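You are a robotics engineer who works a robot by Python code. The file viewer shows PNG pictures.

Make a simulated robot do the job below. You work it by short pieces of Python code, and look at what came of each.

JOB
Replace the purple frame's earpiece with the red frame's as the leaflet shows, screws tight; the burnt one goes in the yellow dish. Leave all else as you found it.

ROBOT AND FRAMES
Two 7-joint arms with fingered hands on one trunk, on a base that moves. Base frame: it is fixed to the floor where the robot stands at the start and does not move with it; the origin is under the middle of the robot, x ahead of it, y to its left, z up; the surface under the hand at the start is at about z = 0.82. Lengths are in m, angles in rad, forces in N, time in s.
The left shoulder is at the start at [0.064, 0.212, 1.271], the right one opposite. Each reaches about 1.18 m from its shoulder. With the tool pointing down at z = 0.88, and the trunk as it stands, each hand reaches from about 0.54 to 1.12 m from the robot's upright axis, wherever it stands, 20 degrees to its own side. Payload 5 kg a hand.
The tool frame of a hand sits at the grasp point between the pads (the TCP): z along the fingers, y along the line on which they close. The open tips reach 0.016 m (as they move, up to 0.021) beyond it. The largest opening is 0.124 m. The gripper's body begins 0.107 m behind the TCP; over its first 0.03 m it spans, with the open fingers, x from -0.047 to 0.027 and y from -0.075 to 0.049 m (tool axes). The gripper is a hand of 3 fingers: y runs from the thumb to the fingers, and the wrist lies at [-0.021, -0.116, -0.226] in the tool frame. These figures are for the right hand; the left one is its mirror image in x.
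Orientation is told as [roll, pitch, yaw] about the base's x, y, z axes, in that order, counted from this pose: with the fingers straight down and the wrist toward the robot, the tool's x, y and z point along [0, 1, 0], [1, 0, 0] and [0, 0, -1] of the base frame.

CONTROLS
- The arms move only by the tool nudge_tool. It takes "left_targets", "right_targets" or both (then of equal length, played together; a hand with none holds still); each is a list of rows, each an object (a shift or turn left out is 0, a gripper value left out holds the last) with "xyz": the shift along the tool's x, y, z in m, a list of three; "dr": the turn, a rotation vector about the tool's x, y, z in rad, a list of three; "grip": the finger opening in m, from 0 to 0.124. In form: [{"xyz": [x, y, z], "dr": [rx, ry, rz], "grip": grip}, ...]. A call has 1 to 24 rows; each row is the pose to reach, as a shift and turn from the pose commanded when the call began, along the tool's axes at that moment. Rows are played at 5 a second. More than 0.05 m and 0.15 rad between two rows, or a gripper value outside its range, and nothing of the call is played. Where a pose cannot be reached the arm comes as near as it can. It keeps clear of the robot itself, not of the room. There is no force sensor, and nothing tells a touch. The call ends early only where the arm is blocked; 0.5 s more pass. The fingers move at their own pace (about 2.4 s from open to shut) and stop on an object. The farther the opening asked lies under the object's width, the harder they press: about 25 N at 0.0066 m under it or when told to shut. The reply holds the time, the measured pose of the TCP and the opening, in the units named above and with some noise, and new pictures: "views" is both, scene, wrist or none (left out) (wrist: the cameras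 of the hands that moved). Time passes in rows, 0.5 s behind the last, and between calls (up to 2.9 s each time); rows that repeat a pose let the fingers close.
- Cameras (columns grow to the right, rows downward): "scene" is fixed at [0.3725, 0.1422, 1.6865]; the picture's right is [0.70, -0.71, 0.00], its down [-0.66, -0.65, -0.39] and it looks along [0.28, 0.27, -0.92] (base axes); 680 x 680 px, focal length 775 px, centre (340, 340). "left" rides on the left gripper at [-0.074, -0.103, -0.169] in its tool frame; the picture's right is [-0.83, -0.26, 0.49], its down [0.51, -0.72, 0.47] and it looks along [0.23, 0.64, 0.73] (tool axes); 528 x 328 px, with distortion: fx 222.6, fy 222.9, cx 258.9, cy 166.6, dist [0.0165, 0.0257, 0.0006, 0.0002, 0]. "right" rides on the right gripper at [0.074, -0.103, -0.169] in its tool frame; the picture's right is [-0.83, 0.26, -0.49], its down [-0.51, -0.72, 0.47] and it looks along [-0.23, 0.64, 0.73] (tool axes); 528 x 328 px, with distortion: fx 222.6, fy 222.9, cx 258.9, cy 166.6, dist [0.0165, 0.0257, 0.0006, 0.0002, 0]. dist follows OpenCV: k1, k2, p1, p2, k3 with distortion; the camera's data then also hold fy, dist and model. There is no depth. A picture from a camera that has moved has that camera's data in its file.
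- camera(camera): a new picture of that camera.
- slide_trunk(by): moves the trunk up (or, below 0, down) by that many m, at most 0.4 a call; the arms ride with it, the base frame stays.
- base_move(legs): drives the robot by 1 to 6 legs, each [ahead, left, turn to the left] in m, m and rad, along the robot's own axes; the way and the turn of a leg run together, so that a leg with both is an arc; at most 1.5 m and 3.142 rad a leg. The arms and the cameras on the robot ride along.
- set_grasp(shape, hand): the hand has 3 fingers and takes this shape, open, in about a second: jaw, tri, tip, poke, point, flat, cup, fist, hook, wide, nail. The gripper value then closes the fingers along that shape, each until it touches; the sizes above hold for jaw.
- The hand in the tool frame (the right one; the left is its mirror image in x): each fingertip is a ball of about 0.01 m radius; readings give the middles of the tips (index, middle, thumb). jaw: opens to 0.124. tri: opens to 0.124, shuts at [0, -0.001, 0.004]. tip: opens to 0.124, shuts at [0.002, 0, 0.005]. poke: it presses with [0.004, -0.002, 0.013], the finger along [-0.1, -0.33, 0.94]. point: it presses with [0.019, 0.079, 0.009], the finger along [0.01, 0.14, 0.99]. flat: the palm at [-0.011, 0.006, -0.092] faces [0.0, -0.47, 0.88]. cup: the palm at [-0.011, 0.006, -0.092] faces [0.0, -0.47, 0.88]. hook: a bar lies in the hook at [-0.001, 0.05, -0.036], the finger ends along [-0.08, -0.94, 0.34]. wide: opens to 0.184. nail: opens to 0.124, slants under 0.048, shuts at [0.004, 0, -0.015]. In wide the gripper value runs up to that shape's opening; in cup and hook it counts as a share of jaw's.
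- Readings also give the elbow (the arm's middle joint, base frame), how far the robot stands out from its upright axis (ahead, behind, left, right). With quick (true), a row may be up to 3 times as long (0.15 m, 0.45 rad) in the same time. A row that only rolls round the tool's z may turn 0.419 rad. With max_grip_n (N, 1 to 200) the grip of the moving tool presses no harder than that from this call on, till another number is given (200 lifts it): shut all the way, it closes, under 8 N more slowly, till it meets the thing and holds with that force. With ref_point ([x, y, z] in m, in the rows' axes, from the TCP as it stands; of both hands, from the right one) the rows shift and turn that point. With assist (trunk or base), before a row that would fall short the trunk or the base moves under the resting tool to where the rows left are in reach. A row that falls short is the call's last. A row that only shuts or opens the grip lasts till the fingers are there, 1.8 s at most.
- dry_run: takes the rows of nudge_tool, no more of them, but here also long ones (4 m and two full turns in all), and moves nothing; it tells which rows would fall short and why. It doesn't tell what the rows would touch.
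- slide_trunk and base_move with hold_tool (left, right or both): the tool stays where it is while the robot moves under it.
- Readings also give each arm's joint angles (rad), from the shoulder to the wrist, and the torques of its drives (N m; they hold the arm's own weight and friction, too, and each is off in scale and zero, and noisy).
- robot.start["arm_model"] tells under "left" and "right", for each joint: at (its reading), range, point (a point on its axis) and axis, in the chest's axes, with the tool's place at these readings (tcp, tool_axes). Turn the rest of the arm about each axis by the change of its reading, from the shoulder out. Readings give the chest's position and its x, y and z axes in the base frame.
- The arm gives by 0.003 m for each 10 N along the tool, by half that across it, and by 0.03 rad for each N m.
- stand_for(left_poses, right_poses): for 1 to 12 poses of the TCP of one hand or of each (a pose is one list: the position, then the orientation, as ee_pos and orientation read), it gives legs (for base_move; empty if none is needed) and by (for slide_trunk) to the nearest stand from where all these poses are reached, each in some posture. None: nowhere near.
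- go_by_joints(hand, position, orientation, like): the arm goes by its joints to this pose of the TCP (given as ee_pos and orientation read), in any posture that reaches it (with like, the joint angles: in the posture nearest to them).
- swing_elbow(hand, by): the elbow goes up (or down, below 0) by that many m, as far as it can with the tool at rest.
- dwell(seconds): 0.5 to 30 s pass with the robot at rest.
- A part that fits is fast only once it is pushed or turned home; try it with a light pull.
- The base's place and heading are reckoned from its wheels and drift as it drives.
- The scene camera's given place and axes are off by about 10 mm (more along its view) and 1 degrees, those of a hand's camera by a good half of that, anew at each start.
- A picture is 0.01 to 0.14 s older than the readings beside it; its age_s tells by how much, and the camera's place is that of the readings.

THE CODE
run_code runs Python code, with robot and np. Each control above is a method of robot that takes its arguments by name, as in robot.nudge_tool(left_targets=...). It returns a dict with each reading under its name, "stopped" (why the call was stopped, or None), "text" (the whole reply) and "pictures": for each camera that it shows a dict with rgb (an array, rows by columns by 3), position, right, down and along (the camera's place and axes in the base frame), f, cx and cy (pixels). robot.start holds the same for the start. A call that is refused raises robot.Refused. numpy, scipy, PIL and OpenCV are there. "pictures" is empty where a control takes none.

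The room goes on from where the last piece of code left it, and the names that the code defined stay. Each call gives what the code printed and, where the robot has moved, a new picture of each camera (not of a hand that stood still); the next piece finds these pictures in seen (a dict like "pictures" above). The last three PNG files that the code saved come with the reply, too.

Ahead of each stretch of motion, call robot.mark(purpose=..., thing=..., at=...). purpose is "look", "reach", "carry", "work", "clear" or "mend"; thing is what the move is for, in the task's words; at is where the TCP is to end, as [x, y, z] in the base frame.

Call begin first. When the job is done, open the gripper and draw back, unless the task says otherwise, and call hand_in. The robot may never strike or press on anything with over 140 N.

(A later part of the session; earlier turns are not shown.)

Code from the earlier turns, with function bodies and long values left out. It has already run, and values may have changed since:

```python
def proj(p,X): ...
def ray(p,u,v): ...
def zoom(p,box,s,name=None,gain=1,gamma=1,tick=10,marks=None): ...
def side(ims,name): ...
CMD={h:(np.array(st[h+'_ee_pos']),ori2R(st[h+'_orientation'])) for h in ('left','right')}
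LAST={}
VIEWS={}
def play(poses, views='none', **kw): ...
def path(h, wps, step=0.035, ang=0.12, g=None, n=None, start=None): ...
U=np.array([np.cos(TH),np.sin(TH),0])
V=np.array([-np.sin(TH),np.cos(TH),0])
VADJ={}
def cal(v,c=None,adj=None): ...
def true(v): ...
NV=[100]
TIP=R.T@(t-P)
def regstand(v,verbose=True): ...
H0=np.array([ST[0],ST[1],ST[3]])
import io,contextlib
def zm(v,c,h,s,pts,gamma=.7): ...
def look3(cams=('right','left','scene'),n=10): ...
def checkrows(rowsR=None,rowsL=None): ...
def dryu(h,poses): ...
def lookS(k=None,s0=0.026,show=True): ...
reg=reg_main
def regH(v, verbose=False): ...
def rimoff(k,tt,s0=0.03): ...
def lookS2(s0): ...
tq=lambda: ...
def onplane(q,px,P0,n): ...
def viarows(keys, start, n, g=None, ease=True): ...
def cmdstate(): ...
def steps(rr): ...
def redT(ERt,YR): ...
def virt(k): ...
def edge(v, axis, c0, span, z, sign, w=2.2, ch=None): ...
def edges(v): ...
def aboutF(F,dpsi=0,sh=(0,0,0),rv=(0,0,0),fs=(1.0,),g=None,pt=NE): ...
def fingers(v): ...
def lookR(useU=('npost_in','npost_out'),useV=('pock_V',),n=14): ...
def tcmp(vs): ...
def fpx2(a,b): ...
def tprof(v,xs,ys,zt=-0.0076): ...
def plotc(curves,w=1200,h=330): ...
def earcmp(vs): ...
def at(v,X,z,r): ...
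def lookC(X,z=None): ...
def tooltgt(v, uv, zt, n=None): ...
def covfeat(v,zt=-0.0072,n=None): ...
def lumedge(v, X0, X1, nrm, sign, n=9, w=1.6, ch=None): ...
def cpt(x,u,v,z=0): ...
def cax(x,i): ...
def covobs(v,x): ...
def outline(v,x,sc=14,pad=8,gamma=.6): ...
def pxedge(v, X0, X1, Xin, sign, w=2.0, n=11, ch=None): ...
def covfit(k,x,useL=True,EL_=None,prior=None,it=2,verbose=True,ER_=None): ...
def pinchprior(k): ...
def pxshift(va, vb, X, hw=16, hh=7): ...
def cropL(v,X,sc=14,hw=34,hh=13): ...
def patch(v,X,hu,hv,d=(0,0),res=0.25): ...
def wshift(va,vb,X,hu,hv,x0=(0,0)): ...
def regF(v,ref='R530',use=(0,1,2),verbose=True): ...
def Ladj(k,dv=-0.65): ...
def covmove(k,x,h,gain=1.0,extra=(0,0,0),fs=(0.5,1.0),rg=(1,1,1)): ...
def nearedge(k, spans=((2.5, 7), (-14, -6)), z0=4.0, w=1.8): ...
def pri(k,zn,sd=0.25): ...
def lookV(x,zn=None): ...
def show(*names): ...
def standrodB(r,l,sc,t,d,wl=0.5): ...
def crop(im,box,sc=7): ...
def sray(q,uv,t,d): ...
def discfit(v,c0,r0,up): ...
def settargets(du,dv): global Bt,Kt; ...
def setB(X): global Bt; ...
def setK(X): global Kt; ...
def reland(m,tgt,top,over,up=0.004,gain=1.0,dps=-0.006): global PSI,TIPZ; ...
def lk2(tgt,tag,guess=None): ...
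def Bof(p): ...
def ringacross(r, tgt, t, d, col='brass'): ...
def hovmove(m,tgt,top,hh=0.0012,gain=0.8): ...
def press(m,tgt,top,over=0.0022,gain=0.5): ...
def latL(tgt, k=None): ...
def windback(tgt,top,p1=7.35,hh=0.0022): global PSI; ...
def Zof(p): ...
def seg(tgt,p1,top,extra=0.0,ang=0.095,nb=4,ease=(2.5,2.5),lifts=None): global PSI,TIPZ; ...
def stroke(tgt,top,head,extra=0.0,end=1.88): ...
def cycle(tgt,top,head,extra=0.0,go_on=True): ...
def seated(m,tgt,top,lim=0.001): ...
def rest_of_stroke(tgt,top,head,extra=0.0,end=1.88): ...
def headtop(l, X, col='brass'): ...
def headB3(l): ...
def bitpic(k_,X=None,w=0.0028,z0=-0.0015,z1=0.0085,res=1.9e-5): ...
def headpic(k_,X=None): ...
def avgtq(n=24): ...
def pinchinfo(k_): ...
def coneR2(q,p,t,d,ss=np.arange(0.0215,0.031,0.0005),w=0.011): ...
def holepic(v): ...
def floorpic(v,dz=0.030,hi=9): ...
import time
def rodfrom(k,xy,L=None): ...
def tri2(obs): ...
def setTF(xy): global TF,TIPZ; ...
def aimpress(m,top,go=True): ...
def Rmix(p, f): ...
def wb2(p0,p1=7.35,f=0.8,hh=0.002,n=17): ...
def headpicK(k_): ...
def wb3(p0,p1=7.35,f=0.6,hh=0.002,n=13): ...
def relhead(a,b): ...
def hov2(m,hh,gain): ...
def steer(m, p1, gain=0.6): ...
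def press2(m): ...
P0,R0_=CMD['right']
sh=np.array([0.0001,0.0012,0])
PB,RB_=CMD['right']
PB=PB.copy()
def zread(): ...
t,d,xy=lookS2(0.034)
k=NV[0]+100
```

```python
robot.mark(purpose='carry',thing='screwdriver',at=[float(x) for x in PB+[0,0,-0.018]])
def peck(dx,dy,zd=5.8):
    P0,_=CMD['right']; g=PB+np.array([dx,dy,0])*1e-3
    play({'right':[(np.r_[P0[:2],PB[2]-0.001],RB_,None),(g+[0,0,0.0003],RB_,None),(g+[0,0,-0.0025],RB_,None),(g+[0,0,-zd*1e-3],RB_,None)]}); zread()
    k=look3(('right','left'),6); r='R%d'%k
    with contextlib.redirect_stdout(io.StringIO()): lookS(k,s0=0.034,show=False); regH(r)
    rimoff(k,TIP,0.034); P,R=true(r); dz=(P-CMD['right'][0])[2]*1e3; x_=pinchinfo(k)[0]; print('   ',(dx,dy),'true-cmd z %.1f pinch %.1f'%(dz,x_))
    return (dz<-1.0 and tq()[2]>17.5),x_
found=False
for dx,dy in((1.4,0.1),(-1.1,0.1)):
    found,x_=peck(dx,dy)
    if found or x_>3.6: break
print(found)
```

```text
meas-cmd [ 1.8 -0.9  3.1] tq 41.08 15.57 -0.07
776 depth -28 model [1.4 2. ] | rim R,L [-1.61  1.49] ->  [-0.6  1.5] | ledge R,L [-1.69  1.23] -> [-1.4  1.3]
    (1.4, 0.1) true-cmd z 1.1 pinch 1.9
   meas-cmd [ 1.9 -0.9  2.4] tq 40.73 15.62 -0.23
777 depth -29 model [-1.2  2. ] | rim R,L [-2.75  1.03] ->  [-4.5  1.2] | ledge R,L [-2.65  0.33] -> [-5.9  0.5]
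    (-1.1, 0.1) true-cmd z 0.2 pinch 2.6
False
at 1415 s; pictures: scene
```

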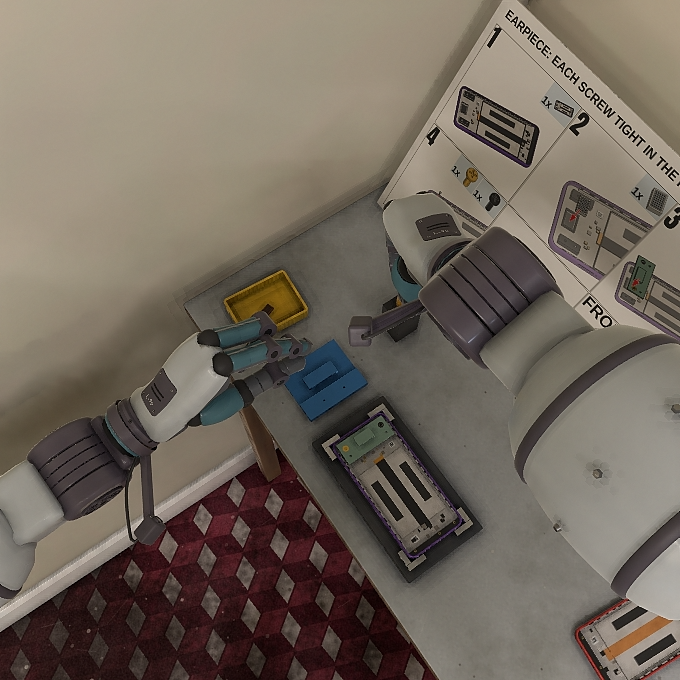

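```python
for dx,dy in((2.0,-1.0),(0.9,-1.1)):
    found,x_=peck(dx,dy)
    if found or x_>3.8: break
print(found)
```

```text
meas-cmd [ 1.3 -1.8  2.2] tq 43.74 16.38 -0.51
778 depth -28 model [1.7 0.3] | rim R,L [ 0.18 -0.46] ->  [-0.7 -0.4] | ledge R,L [ 0.17 -1.  ] -> [-2.  -0.9]
    (2.0, -1.0) true-cmd z 0.8 pinch 2.2
   meas-cmd [ 1.7 -1.   3.6] tq 41.41 14.2 -0.03
779 depth -28 model [ 0.7 -0.1] | rim R,L [-0.2  -0.35] ->  [-1.3 -0.3] | ledge R,L [-0.15 -0.84] -> [-2.3 -0.8]
    (0.9, -1.1) true-cmd z 1.0 pinch 2.5
False
at 1418 s; pictures: scene
```

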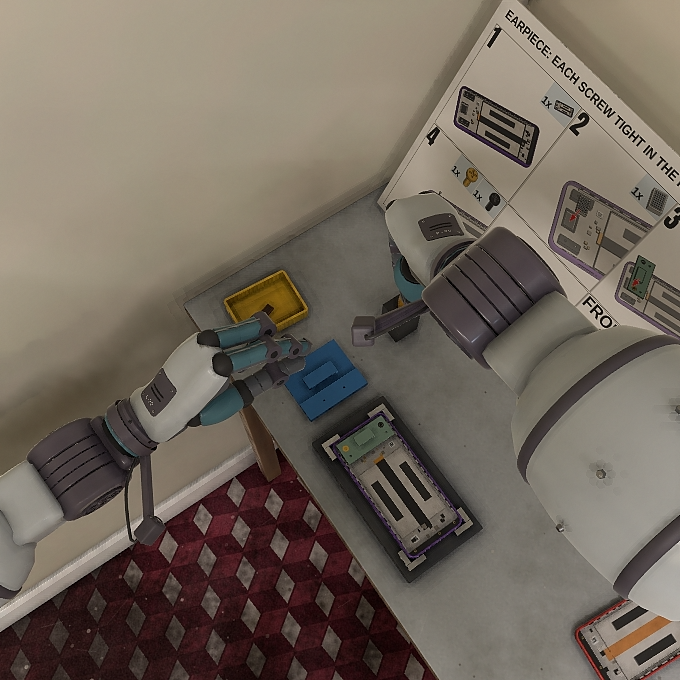

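```python
for dx,dy in((2.5,-0.3),(3.6,-0.4)):
    found,x_=peck(dx,dy)
    if found or x_>3.8: break
print(found); k=NV[0]+100; qr=cal('R%d'%k)
side([zm('R%d'%j,np.round(proj(cal('R%d'%j),H0+[0,0,0.004])),12,18,proj(cal('R%d'%j),np.array([H0+0.00535*(a*U+b*V) for a in(-1,1) for b in(-1,1)])),gamma=.5) for j in(775,k-1,k)],'a.png')
```

```text
meas-cmd [ 1.9 -1.7 -0. ] tq 45.69 18.63 -0.89
780 depth -31 model [2.7 0.3] | rim R,L [0.06 0.24] ->  [0.7 0.2] | ledge R,L [ 0.05 -0.32] -> [-0.6 -0.3]
    (2.5, -0.3) true-cmd z -2.0 pinch 2.5
True
at 1419 s; pictures: scene, a.png
```

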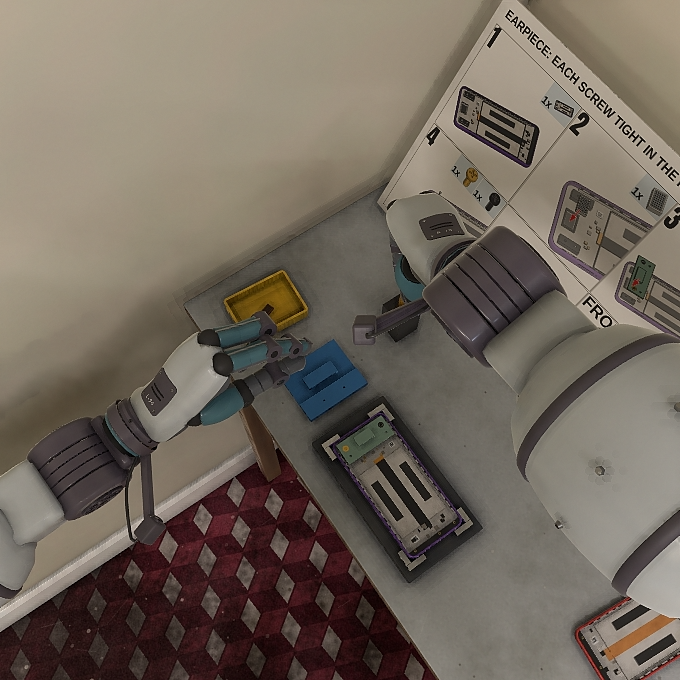

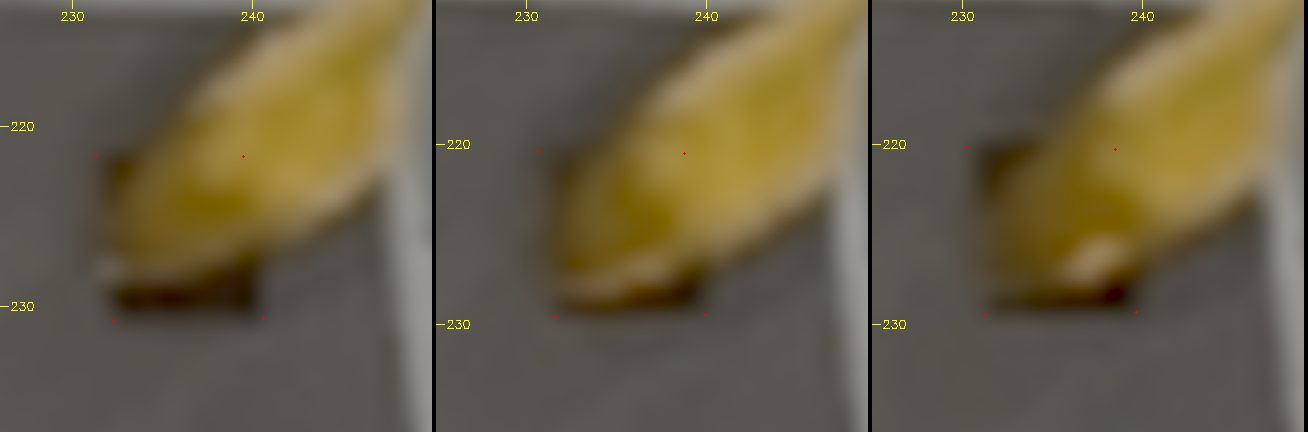

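```python
P0,R0_=CMD['right']
play({'right':[(P0+[-0.0004*f,-0.0001*f,-z*1e-3],R0_,None) for f,z in((0.2,1.5),(0.6,4.5),(1,8),(1,11),(1,12.8))]}); zread(); t,d,xy=lookS2(0.048); print(LAST['right_fingertips'])
```

```text
meas-cmd [ 3.  -2.2 -0.4] tq 47.14 19.93 -0.99
781 depth -41 model [2.9 1. ] | rim R,L [-0.26  1.17] ->  [2.1 1.1] | ledge R,L [-0.08  0.21] -> [0.3 0.2]
  cap [279.3 191.2   5.7] true-cmd [ 2.5 -0.1  1.2] lean [-0.002  0.001] shaft -2.71
[[0.0047, 0.0092, 0.0046], [-0.0125, -0.0025, -0.0716], [-0.0016, -0.0101, 0.0024]]
at 1420 s; pictures: scene, right, a.png
```

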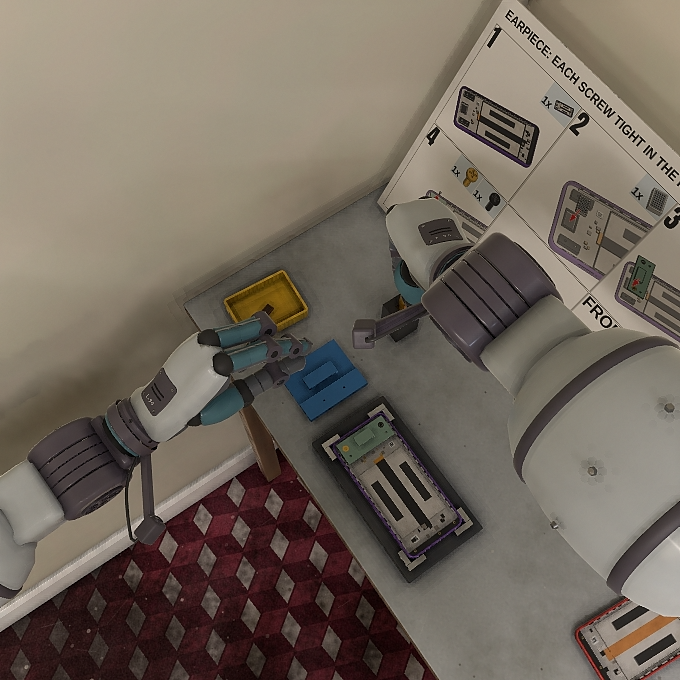

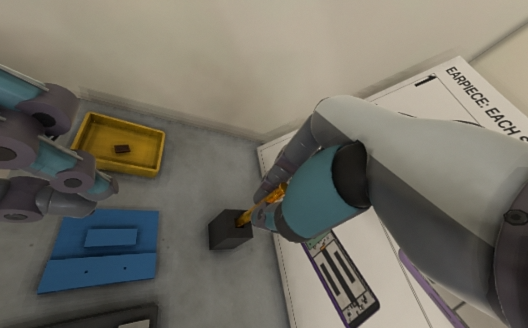

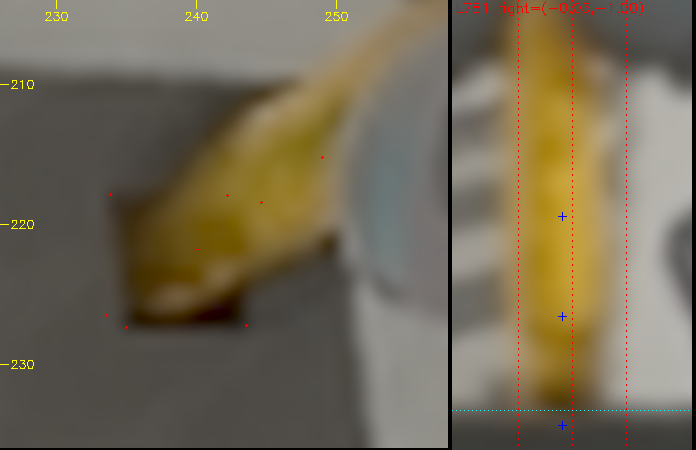

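```python
P0,R0_=CMD['right']; robot.mark(purpose='clear',thing='screwdriver',at=[float(x) for x in P0+[0,0,0.06]])
play({'right':[(P0,R0_,0.026),(P0,R0_,0.026)]},max_grip_n=5); zread(); print(LAST['right_fingertips'])
k=look3(n=6); r_,l_,s_='R%d'%k,'L%d'%k,'S%d'%k; VADJ[l_]=VADJ['L781'].copy(); VADJ[r_]=VADJ['R781'].copy()
X=np.array([H0+[0,0,z] for z in(0.0645,0.081)])
side([zoom(VIEWS[r_],(225,175,295,240),7,gamma=.7,tick=10,marks=proj(cal(r_),X)),zoom(VIEWS[l_],(255,165,325,245),6,gamma=.7,tick=10,marks=proj(cal(l_),X)),zoom(VIEWS['L781'],(255,165,325,245),6,gamma=.7,tick=10,marks=proj(cal(l_),X))],'b.png')
```

```text
meas-cmd [ 1.2 -1.5 -1.2] tq 46.32 18.37 -1.02
[[0.0021, 0.0227, 0.0056], [-0.0124, -0.005, -0.058], [0.0004, -0.0238, 0.0044]]
at 1422 s; pictures: scene, right, b.png
```

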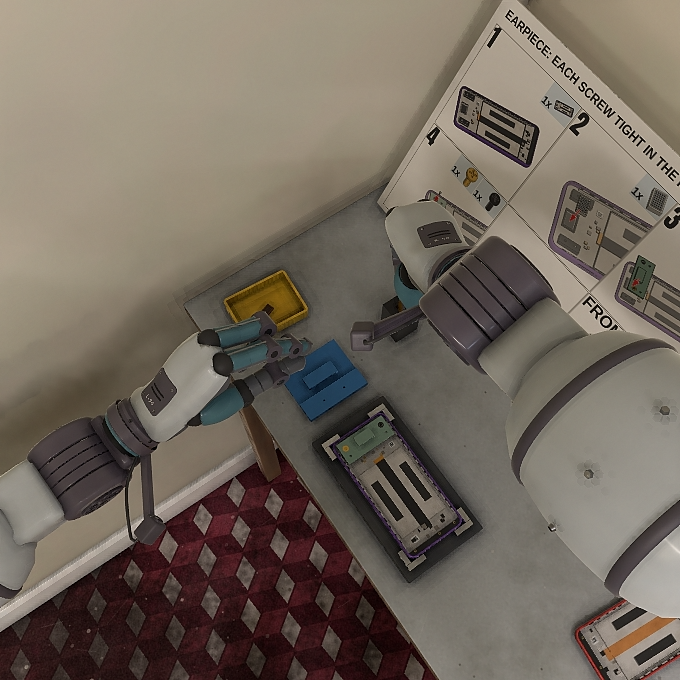

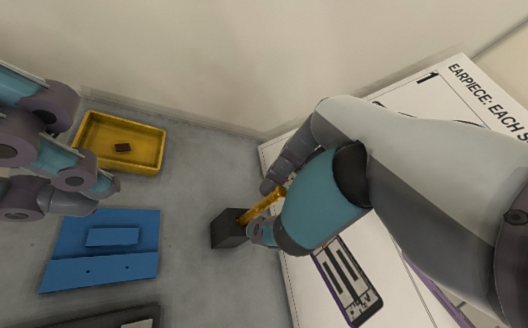

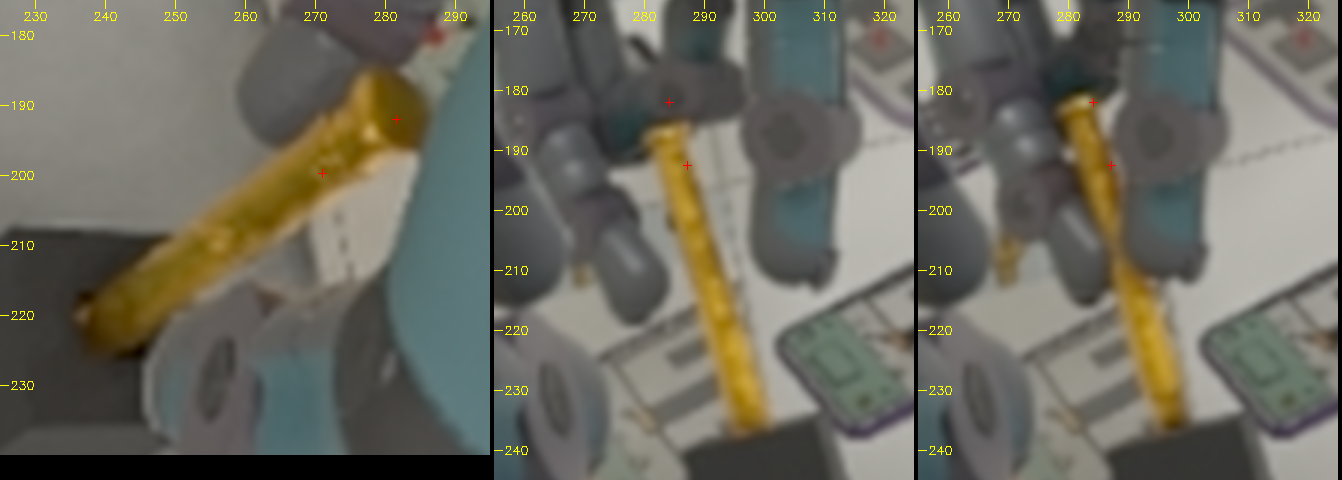

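```python
P0,R0_=CMD['right']
play({'right':[(P0+[0.0*z,0,z*1e-3],R0_,g_) for z,g_ in((2,0.036),(9,0.046),(20,0.056),(34,0.066),(48,0.076),(58,0.08))]})
k=look3(n=8); r_,l_,s_='R%d'%k,'L%d'%k,'S%d'%k; VADJ[l_]=VADJ['L781'].copy(); VADJ[s_]=np.zeros(6)
with contextlib.redirect_stdout(io.StringIO()): reg(r_); regstand(l_)
t0,d0=standrodB(r_,l_,s_,H0+[0,0,-0.04],np.array([0,0,-1.0]))
X=np.array([H0+[0,0,z] for z in(0.0645,0.081)])
side([zm(r_,np.round(proj(cal(r_),H0+[0,0,0.035])),30,7,proj(cal(r_),X),gamma=.7),zoom(VIEWS[l_],(255,165,325,245),6,gamma=.7,tick=10,marks=proj(cal(l_),X)),zoom(VIEWS[s_],(380,260,425,330),6,gamma=.7,tick=10),zoom(VIEWS['S0'],(380,260,425,330),6,gamma=.7,tick=10)],'b.png')
```

```text
tip-hole [ 45.8   8.3 -14.8] lean [0.829 0.157] grip point [0.6699 0.3529 0.9018] res [[1.5, 0.1, 0.2], [8.9, 0.8, 1.4]]
at 1424 s; pictures: scene, right, b.png
```

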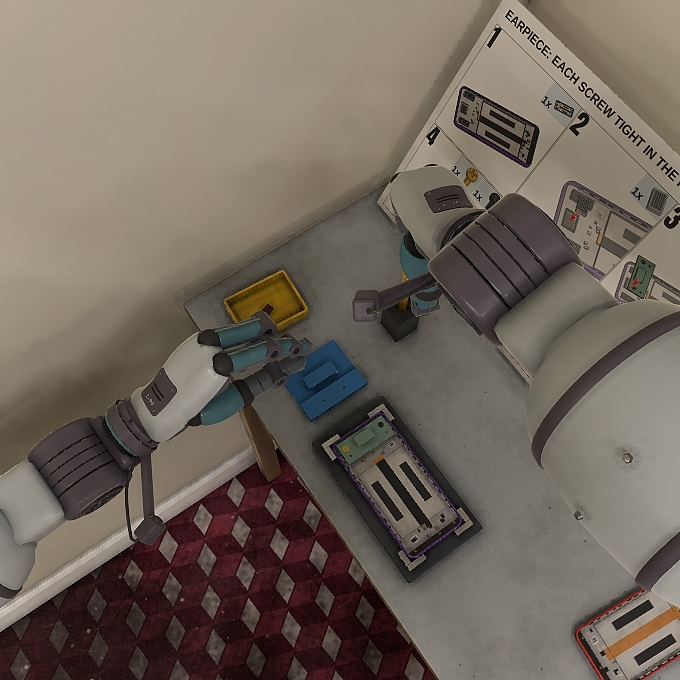

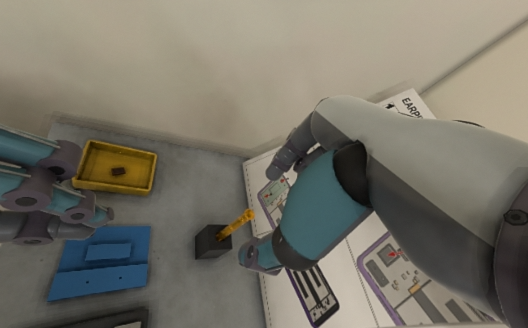

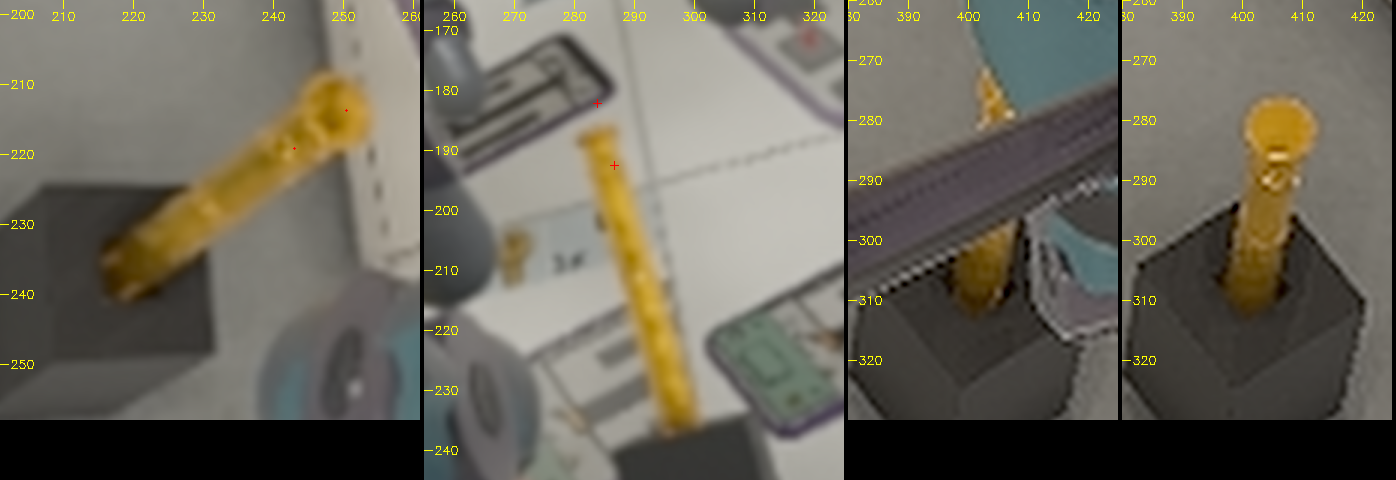

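```python
with contextlib.redirect_stdout(io.StringIO()): regH(r_)
cR=discfit(r_,(248.5,214),5,(0.8,-0.6)); print(cR)
C=tri2([(r_,cR[:2]+0.25),(l_,(283.6,187.8))]); print('cap',np.round((C-H0)*1e3,1))
VADJ['R782']=VADJ['R781'].copy(); c2=discfit('R782',(280.5,191),6.5,(0.8,-0.6)); print(c2,np.round((tri2([('R782',c2[:2]+0.25),(l_,(283.6,187.8))])-H0)*1e3,1))
q=cal('S0'); u_=ray(q,406.3,282); print('home cap',np.round((q['position']+u_*(H0[2]+0.0645-q['position'][2])/u_[2]-H0)*1e3,1))
P,R=true(r_); print(np.round(R.T@(C-P)*1e3,1),np.round((P-CMD['right'][0])*1e3,1))
```

```text
[248.3235 214.3558   5.7306]
cap [ 3.  2. 73.]
[279.1719 191.4693   6.4628] [ 4.9  2.9 73.5]
home cap [-0.1 -0.4 64.5]
[ 2.2 -0.9 26.9] [ 2.3 -0.4 -2.6]
at 1424 s; pictures: none, as the robot has not moved
```

```python
P0,R0_=CMD['right']; bias0=np.array([0.002,-0.0004,-0.0024]); Pg=H0+[0,0,0.047]-R0_@np.array([0.001,-0.0007,0.004])-bias0; print(np.round((Pg-P0)*1e3,1))
robot.mark(purpose='work',thing='screwdriver',at=[float(x) for x in Pg])
rows=[(P0+(Pg-P0)*f,R0_,g_) for f,g_ in((0.06,0.07),(0.22,0.056),(0.45,0.044),(0.7,0.033),(0.9,0.024),(1,0.016),(1,0.0075),(1,0.0075))]
play({'right':rows},max_grip_n=3); print(LAST['right_fingertips'],LAST['right_finger_gap'])
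k=look3(('right','left'),6); r_,l_='R%d'%k,'L%d'%k; VADJ[l_]=VADJ['L781'].copy()
side([zoom(VIEWS[r_],(225,175,295,240),7,gamma=.7,tick=10),zoom(VIEWS[l_],(255,165,325,245),6,gamma=.7,tick=10,marks=proj(cal(l_),X))],'b.png')
```

```text
[ -2.9  -0.4 -49.1]
[[0.0029, 0.0119, 0.0038], [-0.0131, -0.0037, -0.0621], [0.0, -0.0145, 0.0036]] 0.0121
at 1427 s; pictures: scene, right, b.png
```

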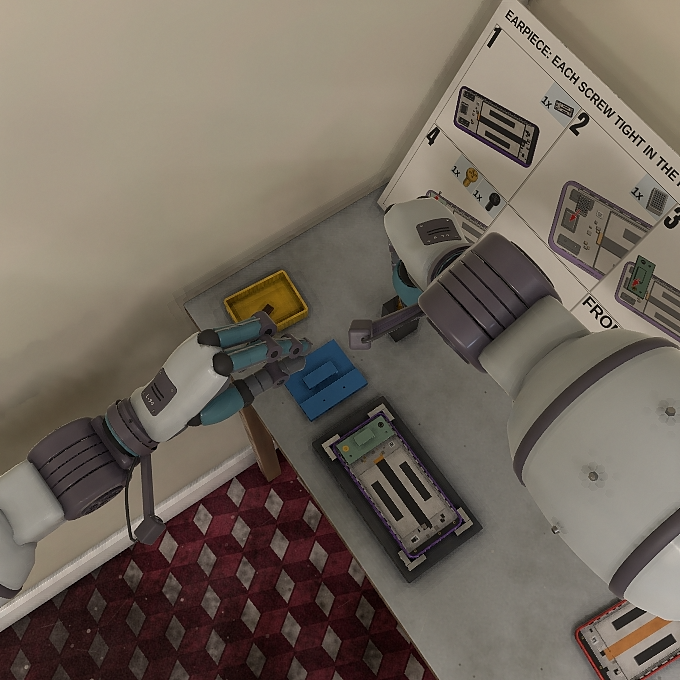

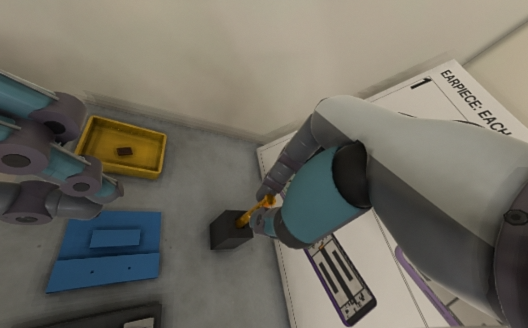

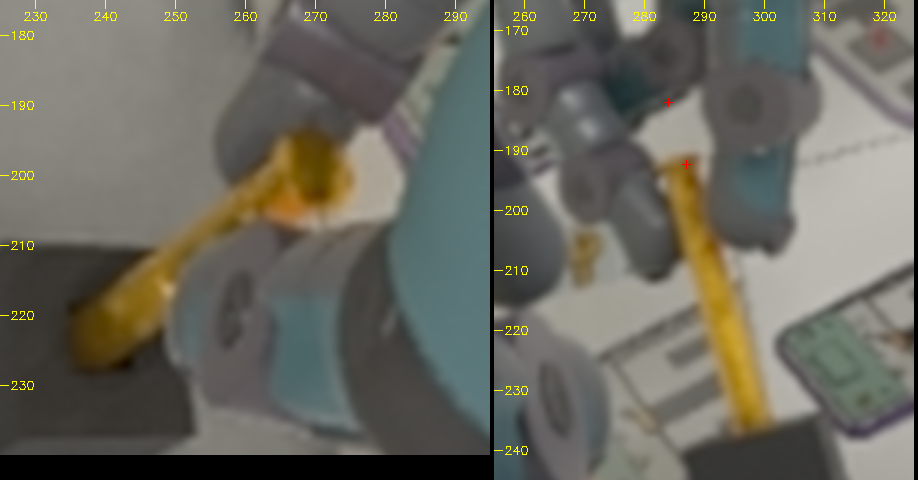

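```python
P0,R0_=CMD['right']; PE=np.array([0.60,0.20,1.02])
up=[(P0+[0,0,z*1e-3],R0_,g_) for z,g_ in((0,0.022),(3,0.034),(12,0.046),(28,0.058),(48,0.07))]
rr=path('right',[(P0+[0,0,0.048],R0_),(P0+[-0.012,-0.02,0.08],R0_),(PE,R0_)],step=0.03)
rr=[x for x in rr if x[0][2]>P0[2]+0.055]; rowsR=up+[(a,b,float(min(0.11,0.08+0.01*i))) for i,(a,b,_) in enumerate(rr)]
PLe=np.array([0.45,0.45,0.99]); PL0,RL0=CMD['left']; rl=path('left',[(PL0+[-0.035,0.015,0.04],RL0),(PLe,RL0)],n=9)
rowsL=[(a,b,g_) for (a,b,_),g_ in zip(rl,(None,None,None,0.012,0.025,0.04,0.055,0.07,0.08))]; rowsL+=[rowsL[-1]]*(len(rowsR)-len(rowsL))
print(len(rowsR),np.round([x[0] for x in rowsR],3).tolist()); c=checkrows(rowsR,rowsL); t1,t2=dryu('right',rowsR),dryu('left',rowsL); print(t1,t2)
if c>0.015 and 'every row' in t1 and 'every row' in t2:
    robot.mark(purpose='clear',thing='screwdriver',at=[float(x) for x in PE])
    r=play({'right':rowsR,'left':rowsL}); print(LAST['stopped'],LAST['right_finger_gap'],LAST['left_finger_gap'],LAST['right_elbow'],LAST['left_elbow'])
    k=look3(n=12); s_='S%d'%k
    side([zoom(VIEWS[v],(200,240,500,600),2.2,gamma=.7,tick=50) for v in('S0',s_)],'a.png'); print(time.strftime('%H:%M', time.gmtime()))
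```

```text
13 [[0.692, 0.358, 0.926], [0.692, 0.358, 0.929], [0.692, 0.358, 0.938], [0.692, 0.358, 0.954], [0.692, 0.358, 0.974], [0.688, 0.352, 0.991], [0.677, 0.334, 1.007], [0.666, 0.314, 1.012], [0.653, 0.292, 1.015], [0.639, 0.267, 1.018], [0.624, 0.243, 1.019], [0.611, 0.22, 1.02], [0.6, 0.2, 1.02]]
hands 0.111 room R [0.106 0.32  0.103] L [0.017 0.586 0.045] err 0.000 0.000 end R [ 2.16  0.42 -1.8   1.92 -1.99  0.8  -2.34  1.32] L [-0.37  0.67  0.47  2.25  0.49  0.28  0.53  0.99]
every row is in reach every row is in reach
None 0.112 0.0817 [0.4617, -0.3445, 1.3195] [-0.2293, 0.5508, 0.985]
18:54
at 1430 s; pictures: scene, right, left, a.png
```

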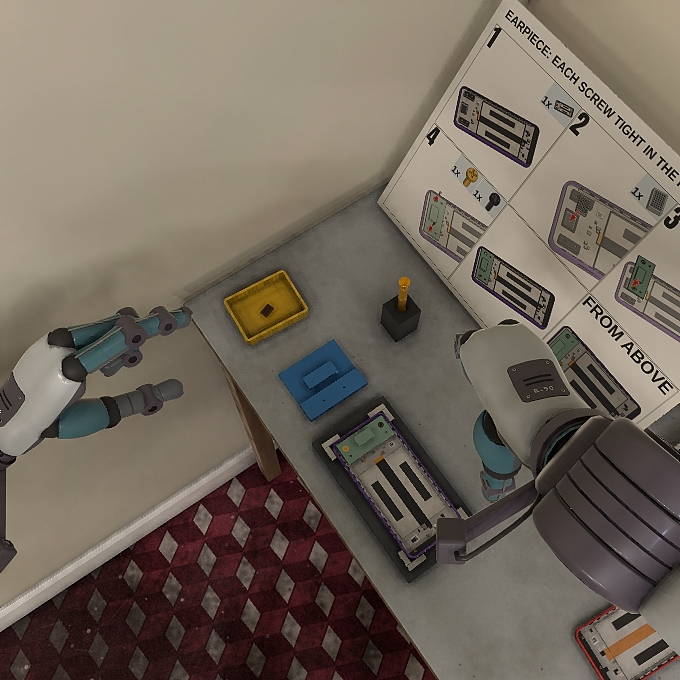

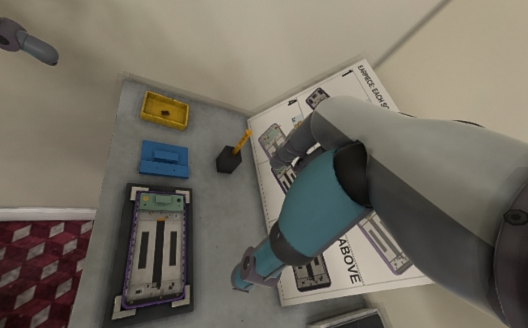

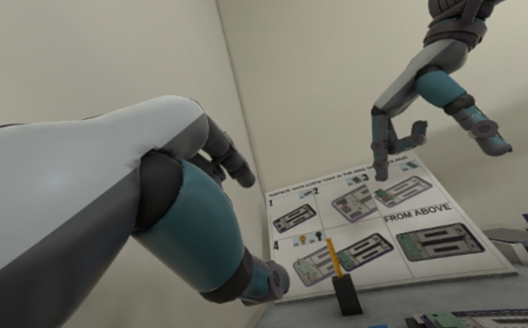

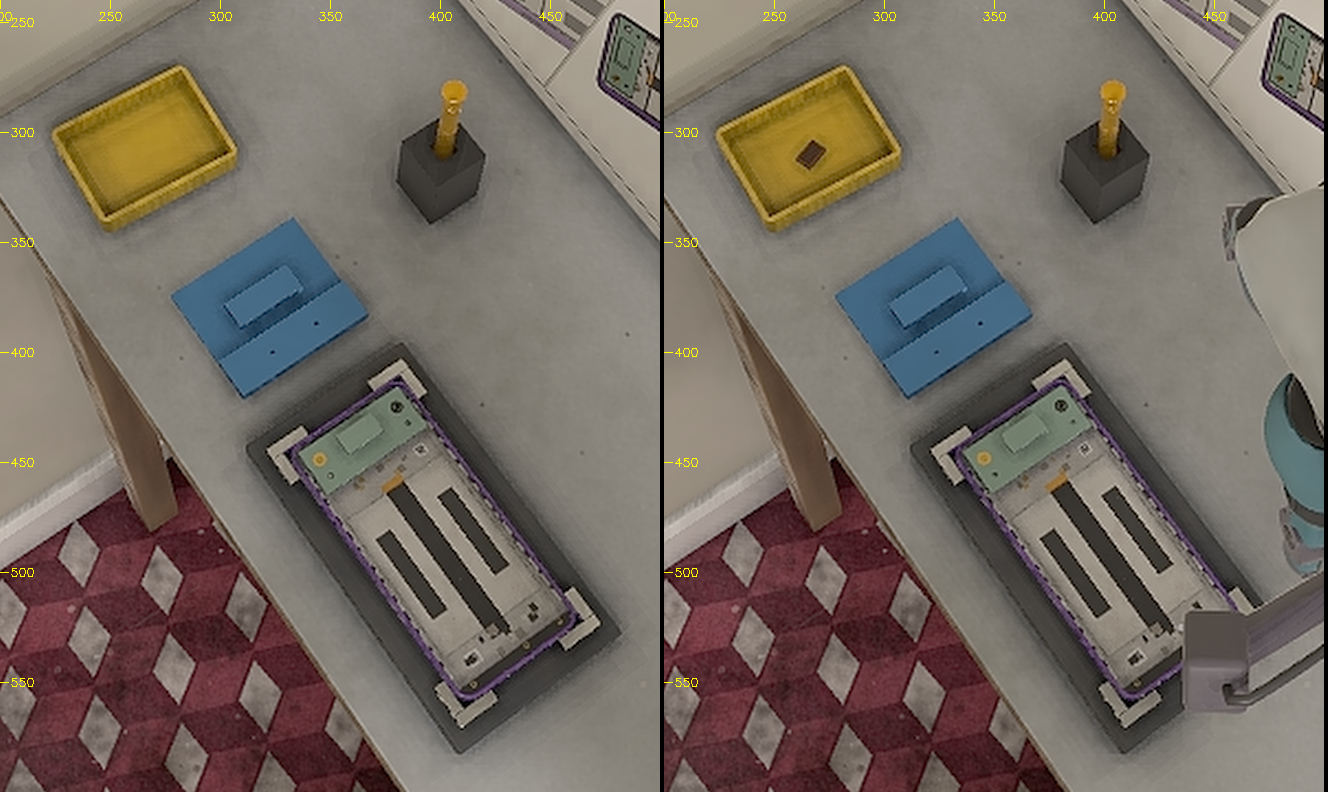

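Request:
hand_in()

```text
Handed in.
```

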